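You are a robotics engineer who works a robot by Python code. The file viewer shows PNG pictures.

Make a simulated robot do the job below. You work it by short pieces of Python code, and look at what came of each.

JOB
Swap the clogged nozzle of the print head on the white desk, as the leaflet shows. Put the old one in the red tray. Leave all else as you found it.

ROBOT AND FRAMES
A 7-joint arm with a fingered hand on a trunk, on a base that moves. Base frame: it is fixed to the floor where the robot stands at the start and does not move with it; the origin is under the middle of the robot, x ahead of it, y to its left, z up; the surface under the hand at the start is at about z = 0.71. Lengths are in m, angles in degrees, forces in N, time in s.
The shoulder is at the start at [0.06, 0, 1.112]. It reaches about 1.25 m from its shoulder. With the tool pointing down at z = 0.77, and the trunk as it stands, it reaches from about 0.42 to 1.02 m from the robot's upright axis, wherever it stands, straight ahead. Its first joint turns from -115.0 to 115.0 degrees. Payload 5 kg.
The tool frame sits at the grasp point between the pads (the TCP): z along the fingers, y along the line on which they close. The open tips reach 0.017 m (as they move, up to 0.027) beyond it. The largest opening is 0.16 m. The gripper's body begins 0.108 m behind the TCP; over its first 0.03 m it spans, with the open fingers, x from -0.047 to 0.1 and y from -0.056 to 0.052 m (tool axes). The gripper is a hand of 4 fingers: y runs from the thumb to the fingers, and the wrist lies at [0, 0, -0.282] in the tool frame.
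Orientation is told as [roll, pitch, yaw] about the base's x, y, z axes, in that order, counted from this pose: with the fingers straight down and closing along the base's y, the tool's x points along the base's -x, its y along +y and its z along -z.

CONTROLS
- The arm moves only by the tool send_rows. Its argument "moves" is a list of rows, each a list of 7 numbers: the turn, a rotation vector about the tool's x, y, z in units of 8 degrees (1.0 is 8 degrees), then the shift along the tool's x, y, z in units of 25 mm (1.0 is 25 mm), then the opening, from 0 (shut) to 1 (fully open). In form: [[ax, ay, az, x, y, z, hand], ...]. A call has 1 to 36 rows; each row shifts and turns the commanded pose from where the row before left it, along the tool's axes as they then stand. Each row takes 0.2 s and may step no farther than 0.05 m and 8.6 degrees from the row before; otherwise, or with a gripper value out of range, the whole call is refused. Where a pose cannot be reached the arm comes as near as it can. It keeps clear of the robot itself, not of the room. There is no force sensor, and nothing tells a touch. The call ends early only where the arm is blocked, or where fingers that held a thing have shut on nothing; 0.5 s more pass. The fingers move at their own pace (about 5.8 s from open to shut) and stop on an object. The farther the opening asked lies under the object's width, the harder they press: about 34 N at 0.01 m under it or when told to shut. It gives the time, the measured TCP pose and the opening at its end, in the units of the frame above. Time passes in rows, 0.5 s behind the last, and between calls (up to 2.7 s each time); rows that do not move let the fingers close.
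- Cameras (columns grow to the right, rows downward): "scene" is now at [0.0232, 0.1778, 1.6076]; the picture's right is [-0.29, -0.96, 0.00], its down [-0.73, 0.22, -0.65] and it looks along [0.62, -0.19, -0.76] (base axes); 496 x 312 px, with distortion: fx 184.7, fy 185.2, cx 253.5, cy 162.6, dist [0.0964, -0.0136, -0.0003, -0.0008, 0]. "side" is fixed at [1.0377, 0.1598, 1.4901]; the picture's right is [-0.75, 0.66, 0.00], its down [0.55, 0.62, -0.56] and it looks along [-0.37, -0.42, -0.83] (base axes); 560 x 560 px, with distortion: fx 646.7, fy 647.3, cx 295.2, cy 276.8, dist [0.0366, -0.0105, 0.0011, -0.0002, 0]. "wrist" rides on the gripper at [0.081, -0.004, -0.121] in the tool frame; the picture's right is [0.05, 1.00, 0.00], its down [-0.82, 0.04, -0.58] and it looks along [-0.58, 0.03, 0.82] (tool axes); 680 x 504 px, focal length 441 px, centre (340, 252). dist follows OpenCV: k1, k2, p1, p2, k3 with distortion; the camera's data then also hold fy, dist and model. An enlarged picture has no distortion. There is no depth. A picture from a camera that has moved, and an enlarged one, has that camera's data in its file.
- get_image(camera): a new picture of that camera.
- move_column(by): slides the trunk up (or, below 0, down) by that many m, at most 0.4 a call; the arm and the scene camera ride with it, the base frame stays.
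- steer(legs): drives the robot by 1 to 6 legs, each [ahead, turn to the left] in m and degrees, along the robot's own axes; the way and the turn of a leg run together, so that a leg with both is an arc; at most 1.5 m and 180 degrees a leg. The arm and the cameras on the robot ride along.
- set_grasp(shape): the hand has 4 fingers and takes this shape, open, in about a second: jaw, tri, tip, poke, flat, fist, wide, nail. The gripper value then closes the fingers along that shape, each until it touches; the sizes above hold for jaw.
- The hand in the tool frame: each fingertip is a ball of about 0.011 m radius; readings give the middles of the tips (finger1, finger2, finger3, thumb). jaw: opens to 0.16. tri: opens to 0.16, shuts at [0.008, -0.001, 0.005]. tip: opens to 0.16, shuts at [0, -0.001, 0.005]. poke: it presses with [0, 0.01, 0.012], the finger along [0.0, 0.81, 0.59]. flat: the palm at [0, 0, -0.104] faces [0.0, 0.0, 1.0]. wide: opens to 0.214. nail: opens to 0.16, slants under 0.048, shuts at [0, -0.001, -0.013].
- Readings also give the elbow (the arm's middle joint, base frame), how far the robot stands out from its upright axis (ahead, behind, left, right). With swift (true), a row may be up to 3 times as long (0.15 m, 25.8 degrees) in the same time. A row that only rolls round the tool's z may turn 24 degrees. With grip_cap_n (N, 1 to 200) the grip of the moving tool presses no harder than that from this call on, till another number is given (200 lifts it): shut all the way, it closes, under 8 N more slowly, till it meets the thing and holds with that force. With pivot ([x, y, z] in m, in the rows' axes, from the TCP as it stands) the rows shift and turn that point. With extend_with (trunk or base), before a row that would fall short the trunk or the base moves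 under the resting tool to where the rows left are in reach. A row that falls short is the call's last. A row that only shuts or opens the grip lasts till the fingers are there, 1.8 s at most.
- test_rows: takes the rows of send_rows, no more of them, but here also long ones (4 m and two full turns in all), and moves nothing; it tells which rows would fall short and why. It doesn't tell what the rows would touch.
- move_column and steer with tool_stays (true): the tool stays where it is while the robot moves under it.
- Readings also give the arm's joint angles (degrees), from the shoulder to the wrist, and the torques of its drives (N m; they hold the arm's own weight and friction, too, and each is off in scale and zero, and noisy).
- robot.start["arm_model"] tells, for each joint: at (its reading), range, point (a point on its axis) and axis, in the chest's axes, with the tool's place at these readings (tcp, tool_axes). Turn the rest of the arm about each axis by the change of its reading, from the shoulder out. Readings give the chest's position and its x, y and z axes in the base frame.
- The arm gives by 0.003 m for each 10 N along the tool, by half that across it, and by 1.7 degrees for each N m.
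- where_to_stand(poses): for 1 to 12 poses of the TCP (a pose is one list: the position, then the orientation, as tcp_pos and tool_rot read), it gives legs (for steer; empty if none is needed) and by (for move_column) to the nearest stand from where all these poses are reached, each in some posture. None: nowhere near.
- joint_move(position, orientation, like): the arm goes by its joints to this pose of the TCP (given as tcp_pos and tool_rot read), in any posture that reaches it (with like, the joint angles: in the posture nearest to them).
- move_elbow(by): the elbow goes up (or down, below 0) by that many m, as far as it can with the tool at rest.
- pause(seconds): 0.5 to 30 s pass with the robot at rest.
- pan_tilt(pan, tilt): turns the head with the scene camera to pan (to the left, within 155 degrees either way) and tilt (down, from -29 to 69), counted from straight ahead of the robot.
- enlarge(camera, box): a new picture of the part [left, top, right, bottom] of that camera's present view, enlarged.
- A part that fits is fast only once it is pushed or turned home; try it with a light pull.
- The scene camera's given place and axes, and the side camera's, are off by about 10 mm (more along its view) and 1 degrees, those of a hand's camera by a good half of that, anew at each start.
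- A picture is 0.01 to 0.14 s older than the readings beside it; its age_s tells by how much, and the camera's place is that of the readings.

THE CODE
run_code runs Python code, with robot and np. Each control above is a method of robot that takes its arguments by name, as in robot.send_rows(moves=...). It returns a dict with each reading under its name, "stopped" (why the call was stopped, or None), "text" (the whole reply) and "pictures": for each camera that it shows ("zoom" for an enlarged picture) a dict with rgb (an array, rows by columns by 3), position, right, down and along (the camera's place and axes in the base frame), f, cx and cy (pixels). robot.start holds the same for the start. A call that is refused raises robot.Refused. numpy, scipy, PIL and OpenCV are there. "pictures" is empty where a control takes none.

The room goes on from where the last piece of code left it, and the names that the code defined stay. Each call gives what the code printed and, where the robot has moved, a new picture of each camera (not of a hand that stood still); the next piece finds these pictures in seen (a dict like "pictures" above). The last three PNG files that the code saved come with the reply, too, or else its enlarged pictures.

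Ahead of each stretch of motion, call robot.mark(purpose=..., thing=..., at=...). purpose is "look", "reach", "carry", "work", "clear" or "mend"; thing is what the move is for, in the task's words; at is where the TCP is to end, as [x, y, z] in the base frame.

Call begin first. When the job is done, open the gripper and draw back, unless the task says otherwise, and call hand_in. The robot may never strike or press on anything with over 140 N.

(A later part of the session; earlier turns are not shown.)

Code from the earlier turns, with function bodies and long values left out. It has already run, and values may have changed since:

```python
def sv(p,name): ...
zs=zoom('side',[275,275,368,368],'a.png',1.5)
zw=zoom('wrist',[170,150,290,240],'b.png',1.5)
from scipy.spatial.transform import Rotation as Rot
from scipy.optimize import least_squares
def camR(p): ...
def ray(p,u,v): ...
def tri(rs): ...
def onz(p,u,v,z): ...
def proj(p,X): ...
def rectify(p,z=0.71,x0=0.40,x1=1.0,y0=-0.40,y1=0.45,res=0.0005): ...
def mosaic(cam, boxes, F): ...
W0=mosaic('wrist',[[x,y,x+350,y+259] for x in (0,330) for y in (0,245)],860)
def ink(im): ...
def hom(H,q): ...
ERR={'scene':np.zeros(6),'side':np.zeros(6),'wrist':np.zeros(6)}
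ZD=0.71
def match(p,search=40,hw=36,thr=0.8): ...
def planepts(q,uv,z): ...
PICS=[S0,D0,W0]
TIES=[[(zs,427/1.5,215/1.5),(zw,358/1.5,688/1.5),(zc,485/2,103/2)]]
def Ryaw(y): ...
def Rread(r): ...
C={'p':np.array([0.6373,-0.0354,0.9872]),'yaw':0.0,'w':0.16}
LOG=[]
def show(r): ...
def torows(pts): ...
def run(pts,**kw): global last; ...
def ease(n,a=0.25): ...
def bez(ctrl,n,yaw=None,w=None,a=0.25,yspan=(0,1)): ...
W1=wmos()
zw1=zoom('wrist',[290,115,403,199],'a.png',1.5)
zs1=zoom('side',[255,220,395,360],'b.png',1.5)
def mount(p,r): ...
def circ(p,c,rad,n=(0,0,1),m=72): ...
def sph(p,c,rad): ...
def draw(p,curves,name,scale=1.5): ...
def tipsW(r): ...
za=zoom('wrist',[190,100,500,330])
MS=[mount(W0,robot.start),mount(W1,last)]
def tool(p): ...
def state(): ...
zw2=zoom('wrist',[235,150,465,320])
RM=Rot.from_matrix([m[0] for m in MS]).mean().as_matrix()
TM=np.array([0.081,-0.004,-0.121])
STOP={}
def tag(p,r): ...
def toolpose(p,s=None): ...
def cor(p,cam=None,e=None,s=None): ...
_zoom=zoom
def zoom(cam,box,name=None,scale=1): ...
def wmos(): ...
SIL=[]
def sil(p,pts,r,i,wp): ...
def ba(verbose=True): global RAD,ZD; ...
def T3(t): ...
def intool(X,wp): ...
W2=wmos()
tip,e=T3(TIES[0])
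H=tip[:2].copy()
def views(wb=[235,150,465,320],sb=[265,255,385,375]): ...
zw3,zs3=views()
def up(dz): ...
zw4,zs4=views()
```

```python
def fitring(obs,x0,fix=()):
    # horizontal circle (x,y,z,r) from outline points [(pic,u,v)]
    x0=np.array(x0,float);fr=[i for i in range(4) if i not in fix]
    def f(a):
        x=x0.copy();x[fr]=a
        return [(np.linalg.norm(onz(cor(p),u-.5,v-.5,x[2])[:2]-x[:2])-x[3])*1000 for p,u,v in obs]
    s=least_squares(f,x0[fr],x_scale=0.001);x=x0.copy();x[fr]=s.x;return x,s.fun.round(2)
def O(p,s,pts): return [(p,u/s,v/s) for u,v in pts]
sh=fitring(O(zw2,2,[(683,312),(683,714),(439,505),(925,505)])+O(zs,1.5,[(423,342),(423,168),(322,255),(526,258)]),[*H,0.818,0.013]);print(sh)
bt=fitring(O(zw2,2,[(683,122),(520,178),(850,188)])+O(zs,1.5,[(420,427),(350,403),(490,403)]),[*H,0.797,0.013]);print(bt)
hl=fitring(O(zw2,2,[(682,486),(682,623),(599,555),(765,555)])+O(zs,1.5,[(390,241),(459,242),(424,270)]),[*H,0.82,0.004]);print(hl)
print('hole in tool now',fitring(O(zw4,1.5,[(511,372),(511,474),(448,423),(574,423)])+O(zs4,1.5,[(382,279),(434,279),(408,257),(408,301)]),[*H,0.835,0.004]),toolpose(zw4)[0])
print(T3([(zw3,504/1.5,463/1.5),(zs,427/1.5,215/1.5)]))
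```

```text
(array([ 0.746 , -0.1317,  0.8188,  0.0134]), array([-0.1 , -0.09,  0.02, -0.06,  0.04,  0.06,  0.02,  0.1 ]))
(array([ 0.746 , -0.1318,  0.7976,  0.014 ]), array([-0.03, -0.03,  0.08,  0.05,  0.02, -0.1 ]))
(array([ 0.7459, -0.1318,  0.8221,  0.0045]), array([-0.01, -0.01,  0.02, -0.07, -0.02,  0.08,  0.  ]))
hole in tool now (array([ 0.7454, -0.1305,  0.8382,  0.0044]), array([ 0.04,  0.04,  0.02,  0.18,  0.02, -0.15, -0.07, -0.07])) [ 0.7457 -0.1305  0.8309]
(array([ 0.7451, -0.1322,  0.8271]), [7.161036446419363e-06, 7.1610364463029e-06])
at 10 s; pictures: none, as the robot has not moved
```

```python
from math import comb
def bcurve(P,m=200):
    P=np.array(P,float);k=len(P)-1;t=np.linspace(0,1,m)
    return sum(comb(k,i)*(t**i*(1-t)**(k-i))[:,None]*P[i] for i in range(k+1))
def arch(goal,rise,drop,ztop,n,yaw=None,w=None,a=0.3,ya=0.12,y0=0,y1=0):
    # straight up by rise, an arch with control height ztop, straight down by drop
    p=C['p'];g=np.array(goal,float);A=p+[0,0,rise];B=g+[0,0,drop]
    zt=ztop if np.ndim(ztop) else (ztop,ztop)
    P=np.vstack([bcurve([p,A],20),bcurve([A,[*A[:2],zt[0]],[*B[:2],zt[1]],B]),bcurve([B,g],20)])
    s=np.r_[0,np.cumsum(np.linalg.norm(np.diff(P,axis=0),axis=1))];s/=s[-1]
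    yaw=C['yaw'] if yaw is None else yaw; w=C['w'] if w is None else w
    ye=np.r_[np.zeros(y0),ease(n-y0-y1,ya),np.ones(y1)]
    return [(np.array([np.interp(e,s,P[:,k]) for k in range(3)]),C['yaw']+(yaw-C['yaw'])*f,w) for e,f in zip(ease(n,a),ye)]
def chk(pts,pr=True,**kw):
    R=np.array(torows(pts));print('max turn',np.abs(R[:,2]).max()*8,'max step',np.linalg.norm(R[:,3:6],axis=1).max()*0.025)
    if pr:
        for q,y,w in pts: print(q,round(y,1),w)
    print(robot.test_rows(moves=R.tolist(),**kw)['text'])
PARK=np.array([0.67,0.045])
pts=arch([*PARK,0.732],0.02,0.02,(0.90,0.86),20,yaw=-90,y0=2,ya=0.12);chk(pts)
robot.mark(purpose='carry',thing='sock, set aside on the desk',at=[*PARK,0.727])
r=run(pts)
zw5=zoom('wrist',[235,150,465,320],'a.png',1.5)
zs5=zoom('side',[275,275,368,368],'b.png',2)
```

```text
max turn 8.200934579439263 max step 0.021564713213852026
[ 0.7453 -0.1314  0.8308] 40.0 0.016
[ 0.7453 -0.1314  0.8362] 40.0 0.016
[ 0.7453 -0.1314  0.8452] 38.1 0.016
[ 0.7445 -0.1295  0.8574] 32.4 0.016
[ 0.7396 -0.118   0.8672] 24.2 0.016
[ 0.732  -0.1002  0.8708] 16.0 0.016
[ 0.7235 -0.0804  0.8699] 7.8 0.016
[ 0.7152 -0.0609  0.8659] -0.4 0.016
[ 0.7071 -0.0419  0.8596] -8.6 0.016
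[ 0.6993 -0.0237  0.8512] -16.8 0.016
[ 0.6919 -0.0064  0.8406] -25.0 0.016
[0.6851 0.0096 0.8278] -33.2 0.016
[0.6791 0.0236 0.8126] -41.4 0.016
[0.6743 0.0348 0.7948] -49.6 0.016
[0.6714 0.0418 0.7766] -57.8 0.016
[0.6702 0.0446 0.7608] -66.0 0.016
[0.67   0.045  0.7482] -74.2 0.016
[0.67   0.045  0.7392] -82.4 0.016
[0.67   0.045  0.7338] -88.1 0.016
[0.67  0.045 0.732] -90.0 0.016
every row is in reach
fingertips at the last pose, as now bent (base frame): [[0.765, 0.075, 0.729], [0.69, 0.045, 0.728], [0.765, 0.015, 0.729], [0.647, 0.045, 0.73]]
{'stopped': None, 'time_s': 14.4, 'tcp_pos': [0.6701, 0.0447, 0.7341], 'tool_rot': [0.2, 0.0, -89.9], 'width': 0.0257, 'fingertips': [[0.0308, 0.0952, 0.0038], [0.0003, 0.0201, 0.005], [-0.0295, 0.0941, 0.004], [-0.0004, -0.0231, 0.0034]], 'joint angles': [-8.0, 46.7, -4.6, 110.6, 8.3, 22.9, -2.9], 'joint torques': [-0.93, -41.77, -0.28, -9.1, 0.38, -0.07, -0.1]}
cmd {'p': array([0.67 , 0.045, 0.732]), 'yaw': -90.0, 'w': 0.016}
at 14 s; pictures: scene, wrist, side, a.png, b.png
```

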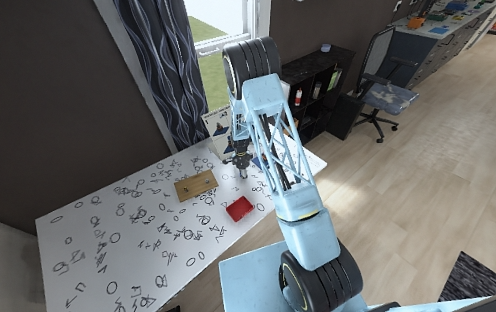

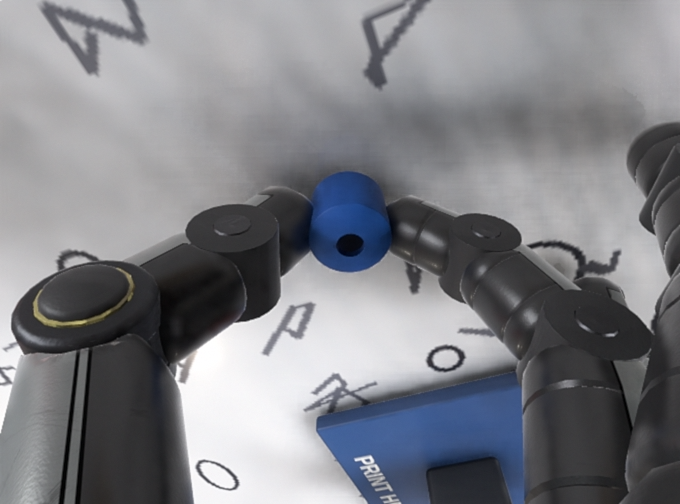

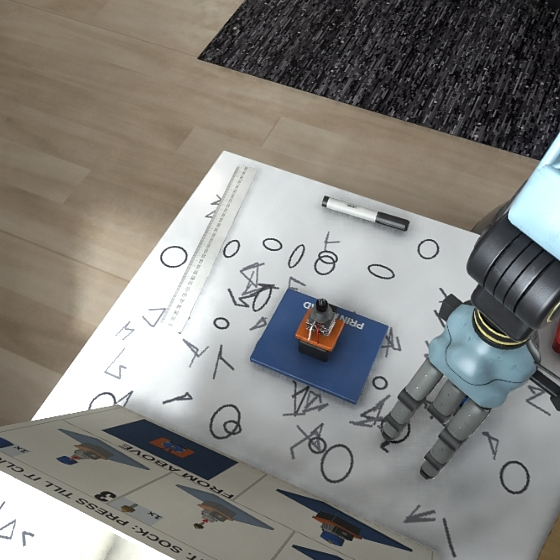

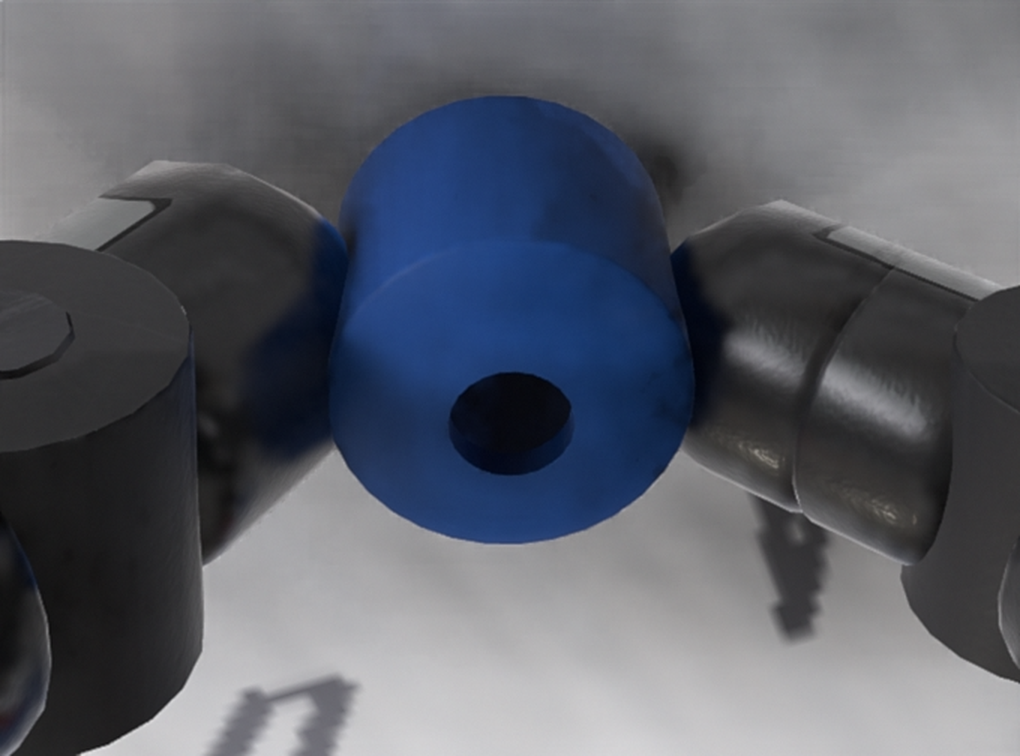

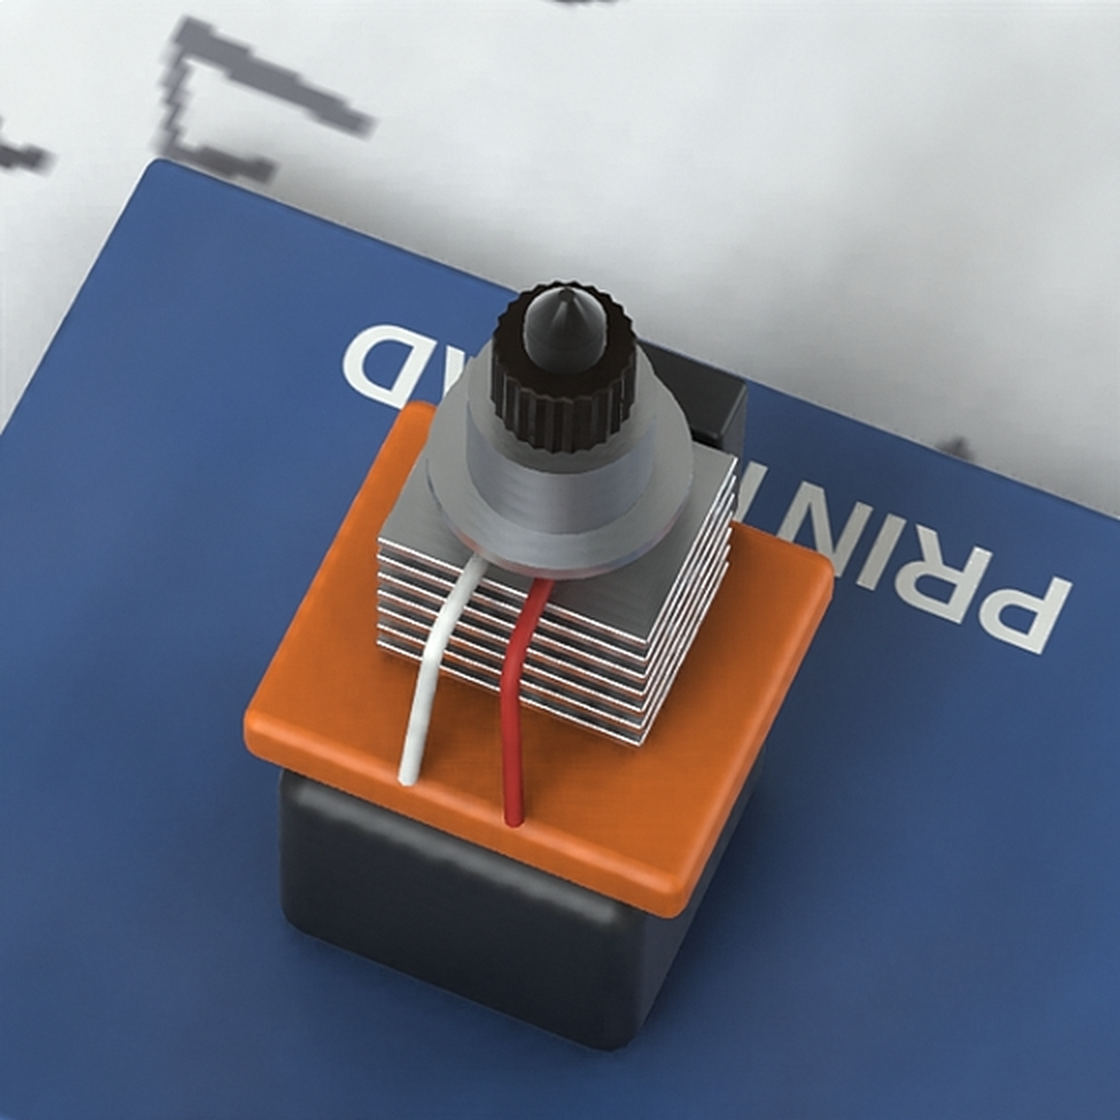

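```python
W3=wmos();print(match(W3,search=20,hw=28,thr=0.75),W3['obs'].keys());PICS.append(W3);ba()
tip,e=T3(TIES[0]);print(tip,e);H=tip[:2].copy()
for n,o,x0 in(('knurl top',[(494,340),(637,341),(565,399),(567,281)],[*H,0.817,0.007]),('knurl bottom',[(563,453),(510,430),(615,432)],[*H,0.807,0.007]),('block top',[(468,393),(657,395),(560,472)],[*H,0.807,0.009]),('flange',[(427,455),(693,457),(558,568)],[*H,0.797,0.013])):
    print(n,fitring(O(zs5,2,o),x0,fix=(0,1)))
print(toolpose(W3)[0])
zb2=zoom('scene',[176,176,207,196],'a.png',2)
zb3=zoom('scene',[222,160,262,186],'b.png',2)
```

```text
3 dict_keys([4, 6, 19])
rms mm 0.05612477533692073 ZD 0.7090944420839682 rad [0.0103 0.0124] sil [-0.2 -0.2  0.1 -0.7 -0.2 -0.4 -0.2  0.3  0.5  0.3  0.1  0.8  0.7  0.5 -0.4 -0.   0.5 -0.5 -0.4 -0.2 -0.1]
scene [ 0.2916 -0.0991 -0.7849] [  7.0307   1.8008 -13.1732]
side [-0.0282 -0.4427  0.4513] [ 0.3222 -1.8927 18.0815]
wrist [-0.4239 -0.1975 -0.0579] [-2.7451  1.4152 -0.1925]
0.0 [ 0.1041  0.0268 -0.007 ] [ 0.2486 -0.4293 -0.1832]
4.5 [-0.0265 -0.018   0.033 ] [-0.0027  0.2361  0.4401]
6.2 [-0.0346  0.0167 -0.0436] [-0.4462 -0.1702 -0.0854]
14.4 [-0.0924  0.0425  0.0207] [ 0.1935  0.3903 -0.1101]
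[ 0.7453 -0.1322  0.8279] [0.000290579335059424, 0.0005914022095281917, 0.00027135236876162495, 0.00021754103661974616, 0.0002766544724648374]
knurl top (array([ 0.7453, -0.1322,  0.8185,  0.0069]), array([ 0.17,  0.06, -0.12, -0.11]))
knurl bottom (array([ 0.7453, -0.1322,  0.8077,  0.0066]), array([-0.01,  0.06, -0.06]))
block top (array([ 0.7453, -0.1322,  0.8087,  0.0094]), array([ 0.13, -0.12, -0.01]))
flange (array([ 0.7453, -0.1322,  0.7966,  0.0134]), array([ 0.11, -0.1 , -0.01]))
[0.6703 0.0451 0.734 ]
at 14 s; pictures: a.png, b.png
```

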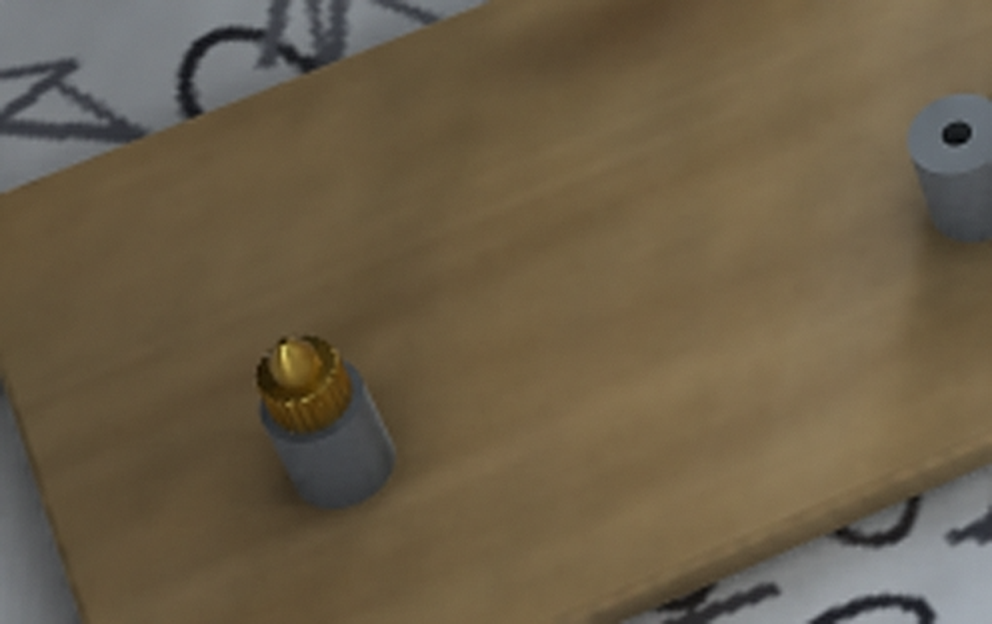

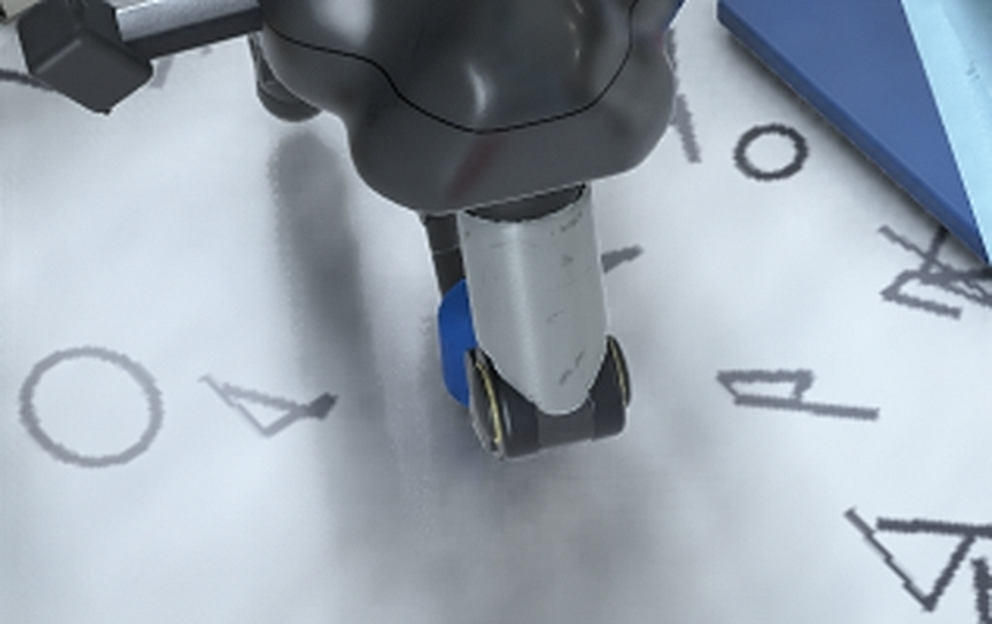

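```python
r=run(bez([[*PARK,0.725]],4,a=0.3)+[(np.array([*PARK,0.725]),-90,0.016)])
robot.mark(purpose='clear',thing='sock',at=[*PARK,0.727])
r=run([(C['p'],C['yaw'],0.038)])
zw6=zoom('wrist',[235,150,465,320],'a.png',1.5)
def clear(pts):
    out=[]
    for q,y,w in pts:
        T=[q+Ryaw(y)@np.array(a) for a in([0.03,0.125,-0.015],[-0.03,0.125,-0.015],[0.03,0.095,0.004],[-0.03,0.095,0.004],[0,0.03,0.006],[0,-0.03,0.004])]
        d=min(np.hypot(max(np.linalg.norm(t[:2]-H)-0.035,0),max(t[2]-0.83,0))-0.012 for t in T)
        out.append(round(d*1000))
    print('clearance to head, mm',out)
pts=arch([0.7453,-0.1322,0.85],0.03,0.005,(0.93,0.90),22,yaw=-243,w=0.032,y0=2,ya=0.1);chk(pts);clear(pts)
```

```text
{'stopped': None, 'time_s': 16.0, 'tcp_pos': [0.6685, 0.0457, 0.7263], 'tool_rot': [0.0, -0.1, -89.8], 'width': 0.0257, 'fingertips': [[0.0308, 0.0952, 0.0038], [0.0003, 0.0201, 0.005], [-0.0295, 0.0941, 0.004], [-0.0004, -0.0231, 0.0034]], 'joint angles': [-7.8, 47.4, -4.4, 110.3, 8.3, 22.7, -3.1], 'joint torques': [-1.21, -40.49, -0.17, -8.92, 0.43, -0.33, -0.04]}
cmd {'p': array([0.67 , 0.045, 0.725]), 'yaw': -90.0, 'w': 0.016}
{'stopped': None, 'time_s': 17.5, 'tcp_pos': [0.67, 0.0461, 0.7286], 'tool_rot': [0.0, 0.0, -89.8], 'width': 0.0436, 'fingertips': [[0.0306, 0.1226, -0.014], [-0.0001, 0.0308, 0.0062], [-0.0304, 0.1227, -0.0147], [-0.0001, -0.0341, 0.0035]], 'joint angles': [-7.8, 47.3, -4.4, 110.2, 8.3, 22.8, -3.0], 'joint torques': [-1.44, -38.99, -0.5, -7.41, 0.47, -0.1, -0.16]}
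cmd {'p': array([0.67 , 0.045, 0.725]), 'yaw': -90.0, 'w': 0.038}
max turn 8.5 max step 0.02107033815854671
[0.67   0.045  0.7266] -90.0 0.032
[0.67   0.045  0.7314] -90.0 0.032
[0.67   0.045  0.7394] -92.1 0.032
[0.67   0.045  0.7506] -98.5 0.032
[0.6701 0.0448 0.7649] -107.0 0.032
[0.6707 0.0434 0.7824] -115.5 0.032
[0.6722 0.0397 0.8028] -124.0 0.032
[0.6749 0.0334 0.8227] -132.5 0.032
[0.6789 0.024  0.8412] -141.0 0.032
[0.6842 0.0117 0.8574] -149.5 0.032
[ 0.6906 -0.0035  0.8705] -158.0 0.032
[ 0.6979 -0.0206  0.8803] -166.5 0.032
[ 0.7058 -0.0392  0.8865] -175.0 0.032
[ 0.7139 -0.0584  0.8894] -183.5 0.032
[ 0.7222 -0.0778  0.8891] -192.0 0.032
[ 0.7302 -0.0966  0.8856] -200.5 0.032
[ 0.7366 -0.1118  0.8797] -209.0 0.032
[ 0.7414 -0.1231  0.8722] -217.5 0.032
[ 0.7443 -0.1299  0.8639] -226.0 0.032
[ 0.7453 -0.1321  0.8564] -234.5 0.032
[ 0.7453 -0.1322  0.8516] -240.9 0.032
[ 0.7453 -0.1322  0.85  ] -243.0 0.032
every row is in reach
fingertips at the last pose, as now bent (base frame): [[0.649, -0.215, 0.865], [0.718, -0.146, 0.845], [0.622, -0.161, 0.865], [0.776, -0.117, 0.847]]
clearance to head, mm [101, 101, 98, 87, 70, 51, 31, 13, 15, 23, 29, 34, 41, 43, 41, 38, 32, 24, 16, 8, 4, 2]
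at 18 s; pictures: scene, wrist, side, a.png
```

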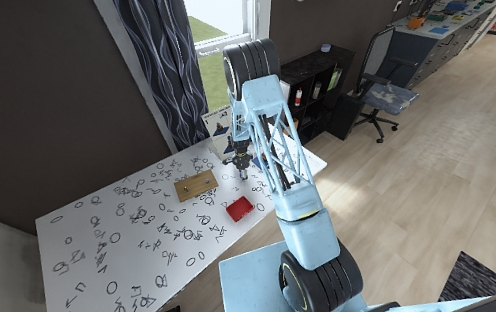

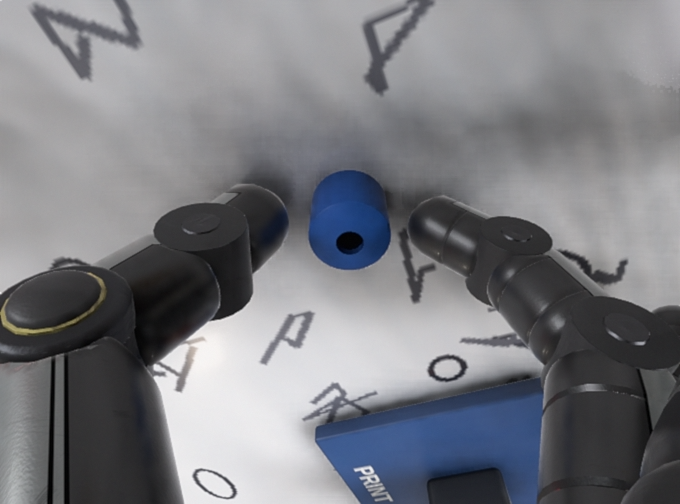

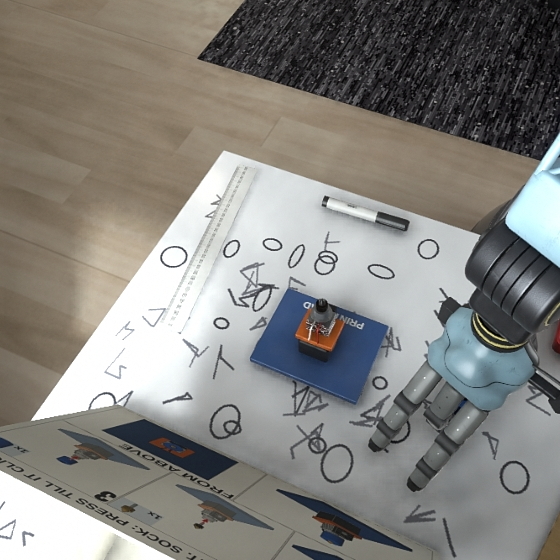

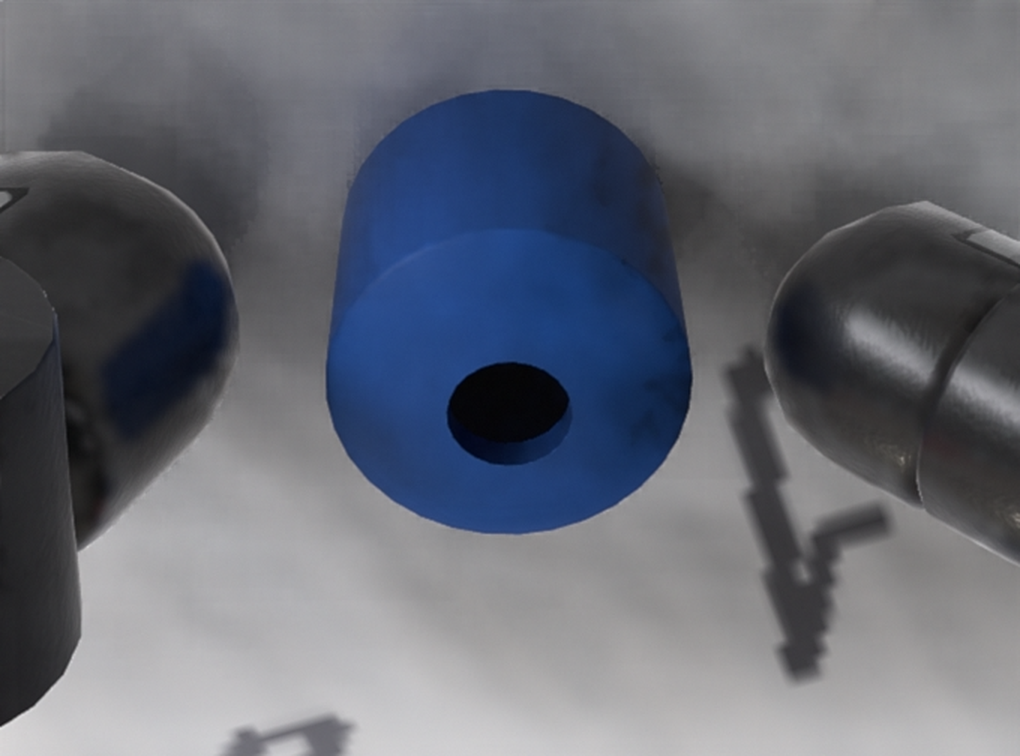

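```python
pts=arch([0.7453,-0.1322,0.845],0.05,0.005,(0.93,0.90),23,yaw=-243,w=0.030,y0=3,ya=0.1)
pts=[(q,y,0.038 if i<6 else w) for i,(q,y,w) in enumerate(pts)];chk(pts,False);clear(pts)
robot.mark(purpose='reach',thing='old nozzle',at=[H[0],H[1],0.822])
r=run(pts);print(r['text'])
W4=wmos();print(match(W4,search=20,hw=30),W4['obs'].keys());PICS.append(W4)
zw7=zoom('wrist',[235,130,465,300],'a.png',2)
zs7=zoom('side',[265,245,385,365],'b.png',2)
```

```text
max turn 8.5 max step 0.020728213196050196
every row is in reach
fingertips at the last pose, as now bent (base frame): [[0.649, -0.214, 0.86], [0.718, -0.146, 0.84], [0.622, -0.161, 0.86], [0.776, -0.116, 0.842]]
clearance to head, mm [101, 101, 101, 98, 87, 70, 51, 31, 20, 26, 29, 35, 40, 44, 44, 40, 34, 27, 19, 10, 3, -1, -3]
{'stopped': 'stopped in row 2: the held thing left the tool; the commanded pose is now the measured one', 'time_s': 18.1, 'tcp_pos': [0.6692, 0.0446, 0.728], 'tool_rot': [-0.1, 0.0, -89.8], 'width': 0.0358, 'fingertips': [[0.0302, 0.1185, -0.01], [0.0007, 0.0287, 0.0064], [-0.0298, 0.1193, -0.0091], [-0.0002, -0.0312, 0.004]], 'joint angles': [-7.8, 47.2, -4.4, 110.4, 8.3, 22.8, -3.1], 'joint torques': [-1.84, -41.39, -0.14, -8.66, 0.38, -0.35, -0.17]}
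cmd {'p': array([ 0.7453, -0.1322,  0.845 ]), 'yaw': -243.0, 'w': 0.03}
time_s: 18.1
tcp_pos: [0.6692, 0.0446, 0.728]
tool_rot: [-0.1, 0.0, -89.8]
width: 0.0358
shape: tip
fingertips: [[0.0302, 0.1185, -0.01], [0.0007, 0.0287, 0.0064], [-0.0298, 0.1193, -0.0091], [-0.0002, -0.0312, 0.004]]
joint angles: [-7.8, 47.2, -4.4, 110.4, 8.3, 22.8, -3.1]
joint torques: [-1.84, -41.39, -0.14, -8.66, 0.38, -0.35, -0.17]
elbow: [0.4509, 0.05, 1.4188]
joints allow a turn about the tool's z of: [220.0, -230.0]
trunk travel left (down, up): [-0.467, 0.523]
robot x, y, heading: [-0.0017, -0.0004, -0.2]
stands out: [0.804, 0.31, 0.35, 0.35]
chest position: [0.0004, -0.0003, 1.1114]
chest axes: [[1.0, 0.0, -0.0001], [0.0, 1.0, 0.0], [0.0001, 0.0, 1.0]]
head pan, tilt: [-17.1, 49.8]
stopped in row 2: the held thing left the tool; the commanded pose is now the measured one
time_s: 18.1
tcp_pos: [0.6692, 0.0446, 0.728]
tool_rot: [-0.1, 0.0, -89.8]
width: 0.0358
shape: tip
fingertips: [[0.0302, 0.1185, -0.01], [0.0007, 0.0287, 0.0064], [-0.0298, 0.1193, -0.0091], [-0.0002, -0.0312, 0.004]]
joint angles: [-7.8, 47.2, -4.4, 110.4, 8.3, 22.8, -3.1]
joint torques: [-1.84, -41.39, -0.14, -8.66, 0.38, -0.35, -0.17]
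elbow: [0.4509, 0.05, 1.4188]
joints allow a turn about the tool's z of: [220.0, -230.0]
trunk travel left (down, up): [-0.467, 0.523]
robot x, y, heading: [-0.0017, -0.0004, -0.2]
stands out: [0.804, 0.31, 0.35, 0.35]
chest position: [0.0004, -0.0003, 1.1114]
chest axes: [[1.0, 0.0, -0.0001], [0.0, 1.0, 0.0], [0.0001, 0.0, 1.0]]
head pan, tilt: [-17.1, 49.8]
stopped in row 2: the held thing left the tool; the commanded pose is now the measured one
3 dict_keys([4, 6, 19])
at 18 s; pictures: scene, wrist, side, a.png, b.png
```

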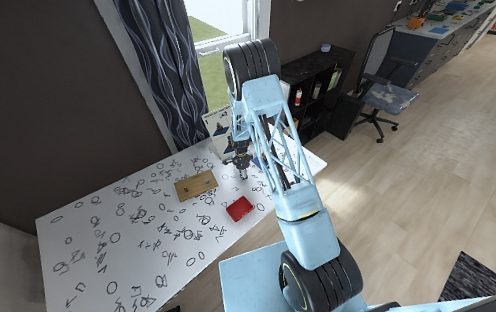

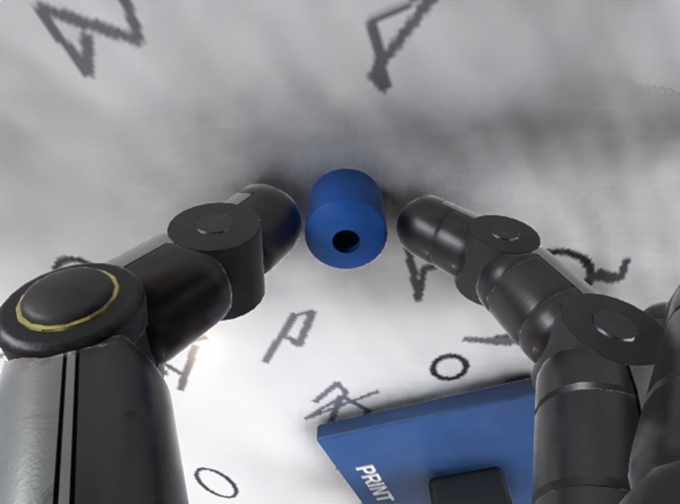

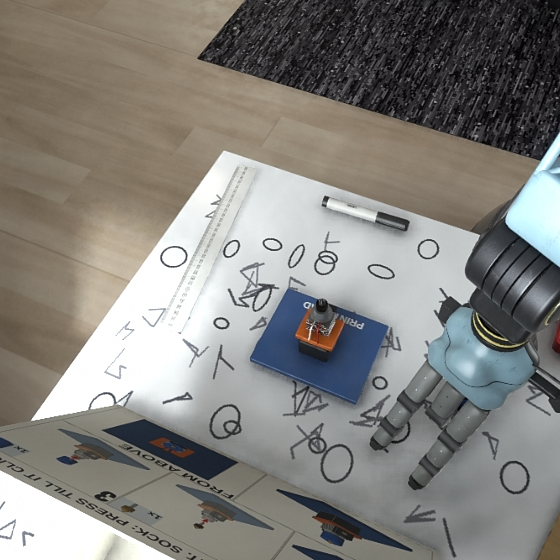

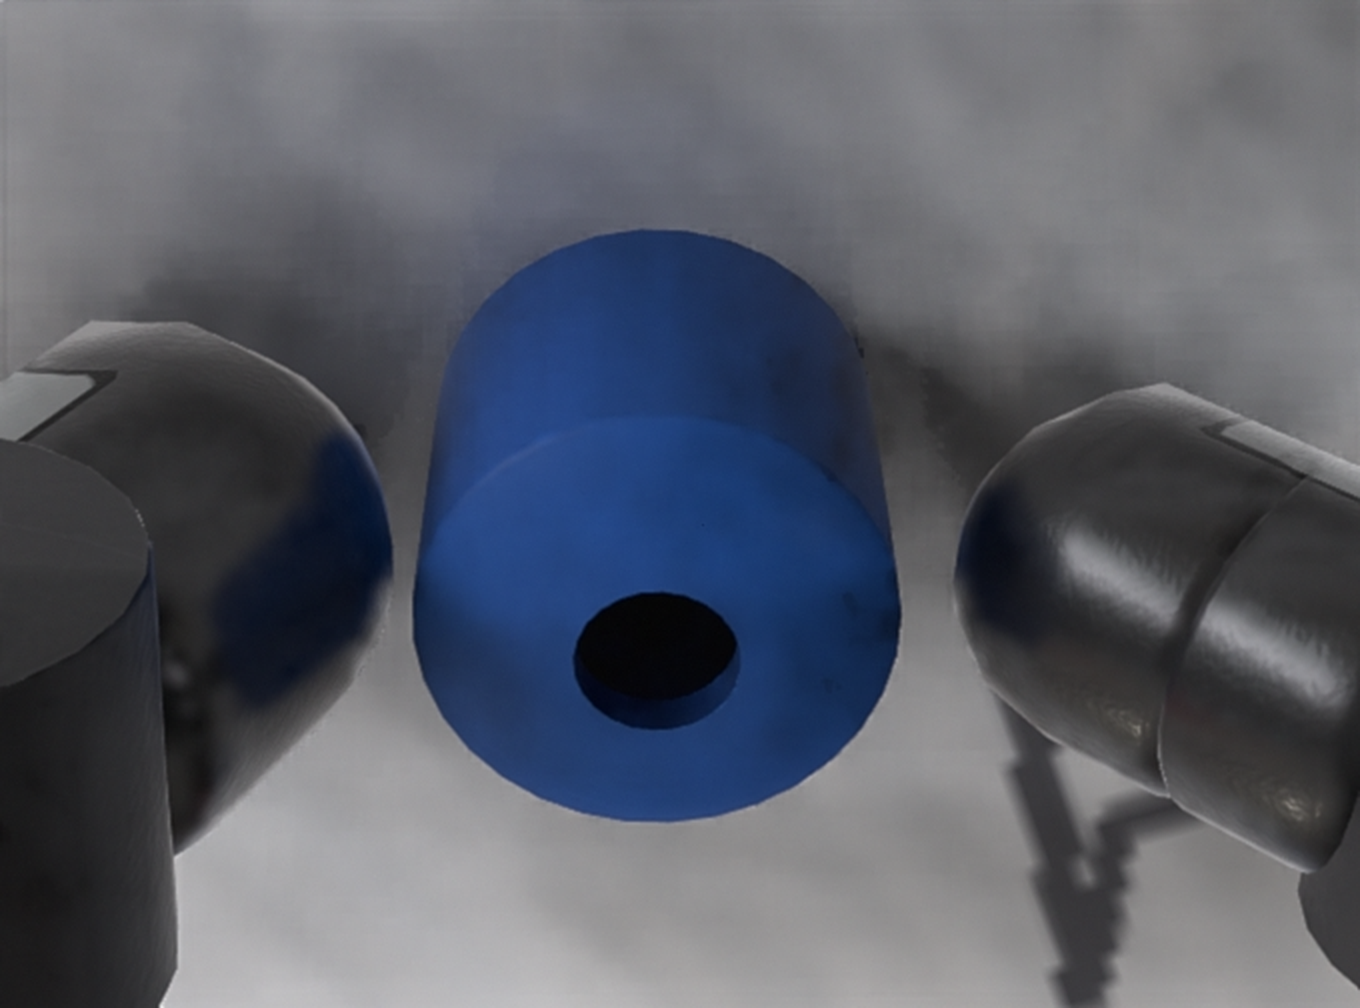

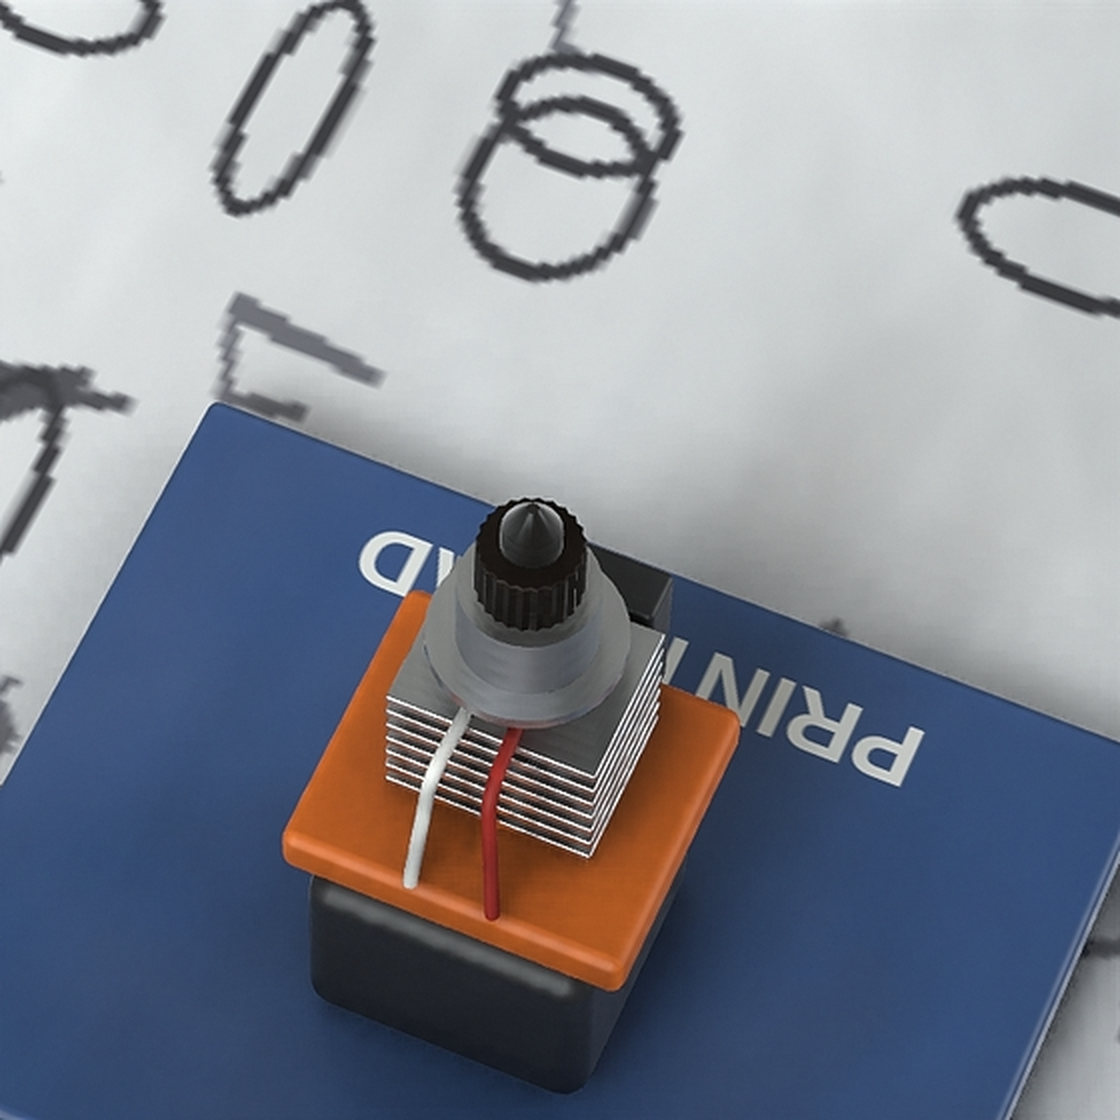

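```python
def run(pts,**kw):
    global last
    rows=torows(pts); r=robot.send_rows(moves=rows,**kw); last=r
    if r['stopped']:
        y=r['tool_rot'][2];q=r['joint angles'];est=-80-q[6]
        y+=360*round((est-y)/360)
        C.update(p=np.array(r['tcp_pos']),yaw=y,w=r['width'])
    else: C.update(p=np.array(pts[-1][0],float),yaw=float(pts[-1][1]),w=float(pts[-1][2]))
    LOG.append((dict(C),{k:v for k,v in r.items() if k!='pictures'})); show(r)
    return r
C.update(p=np.array(last['tcp_pos']),yaw=-89.8,w=0.036)
sk=fitring(O(zw7,2,[(657,592),(657,729),(573,660),(740,660)]),[*PARK,ZD+0.025,0.0045],fix=(2,));print('sock',sk);zsock=zw7
pts=arch([0.7453,-0.1322,0.847],0.05,0.005,(0.93,0.90),23,yaw=-242.8,w=0.030,y0=3,ya=0.1)
pts=[(q,y,0.040 if i<7 else w) for i,(q,y,w) in enumerate(pts)];chk(pts,False)
robot.mark(purpose='reach',thing='old nozzle',at=[H[0],H[1],0.822])
r=run(pts);print(r['text'])
W5=wmos();print(match(W5,search=20,hw=30),W5['obs'].keys());PICS.append(W5)
zw8=zoom('wrist',[235,130,465,300],'a.png',2)
zs8=zoom('side',[265,245,385,365],'b.png',2)
```

```text
sock (array([0.668 , 0.0458, 0.7341, 0.0045]), array([-0.02, -0.02,  0.02,  0.02]))
max turn 8.500000000000014 max step 0.020553596057692157
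every row is in reach
fingertips at the last pose, as now bent (base frame): [[0.654, -0.213, 0.858], [0.72, -0.145, 0.842], [0.626, -0.159, 0.858], [0.773, -0.117, 0.844]]
{'stopped': None, 'time_s': 23.2, 'tcp_pos': [0.7464, -0.1305, 0.8485], 'tool_rot': [0.2, 0.0, 117.1], 'width': 0.0301, 'fingertips': [[0.0302, 0.1185, -0.01], [0.0004, 0.0254, 0.0063], [-0.0293, 0.1239, -0.0134], [0.0, -0.0267, 0.0038]], 'joint angles': [-18.9, 50.9, -43.3, 97.4, 43.8, 50.2, 109.4], 'joint torques': [-2.18, -41.95, -9.9, -10.71, 0.29, -0.2, -0.2]}
cmd {'p': array([ 0.7453, -0.1322,  0.847 ]), 'yaw': -242.8, 'w': 0.03}
time_s: 23.2
tcp_pos: [0.7464, -0.1305, 0.8485]
tool_rot: [0.2, 0.0, 117.1]
width: 0.0301
shape: tip
fingertips: [[0.0302, 0.1185, -0.01], [0.0004, 0.0254, 0.0063], [-0.0293, 0.1239, -0.0134], [0.0, -0.0267, 0.0038]]
joint angles: [-18.9, 50.9, -43.3, 97.4, 43.8, 50.2, 109.4]
joint torques: [-2.18, -41.95, -9.9, -10.71, 0.29, -0.2, -0.2]
elbow: [0.4551, 0.1035, 1.402]
joints allow a turn about the tool's z of: [80.0, -360.0]
trunk travel left (down, up): [-0.467, 0.523]
robot x, y, heading: [-0.0017, -0.0004, -0.2]
stands out: [0.825, 0.31, 0.35, 0.35]
chest position: [0.0006, 0.001, 1.1113]
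chest axes: [[1.0, 0.0, 0.0], [0.0, 1.0, -0.0001], [0.0, 0.0001, 1.0]]
head pan, tilt: [-17.1, 49.8]
17 dict_keys([0, 1, 5, 6, 9, 17, 19, 20, 21, 22, 27, 28, 29, 30, 31, 45, 49])
at 23 s; pictures: scene, wrist, side, a.png, b.png
```

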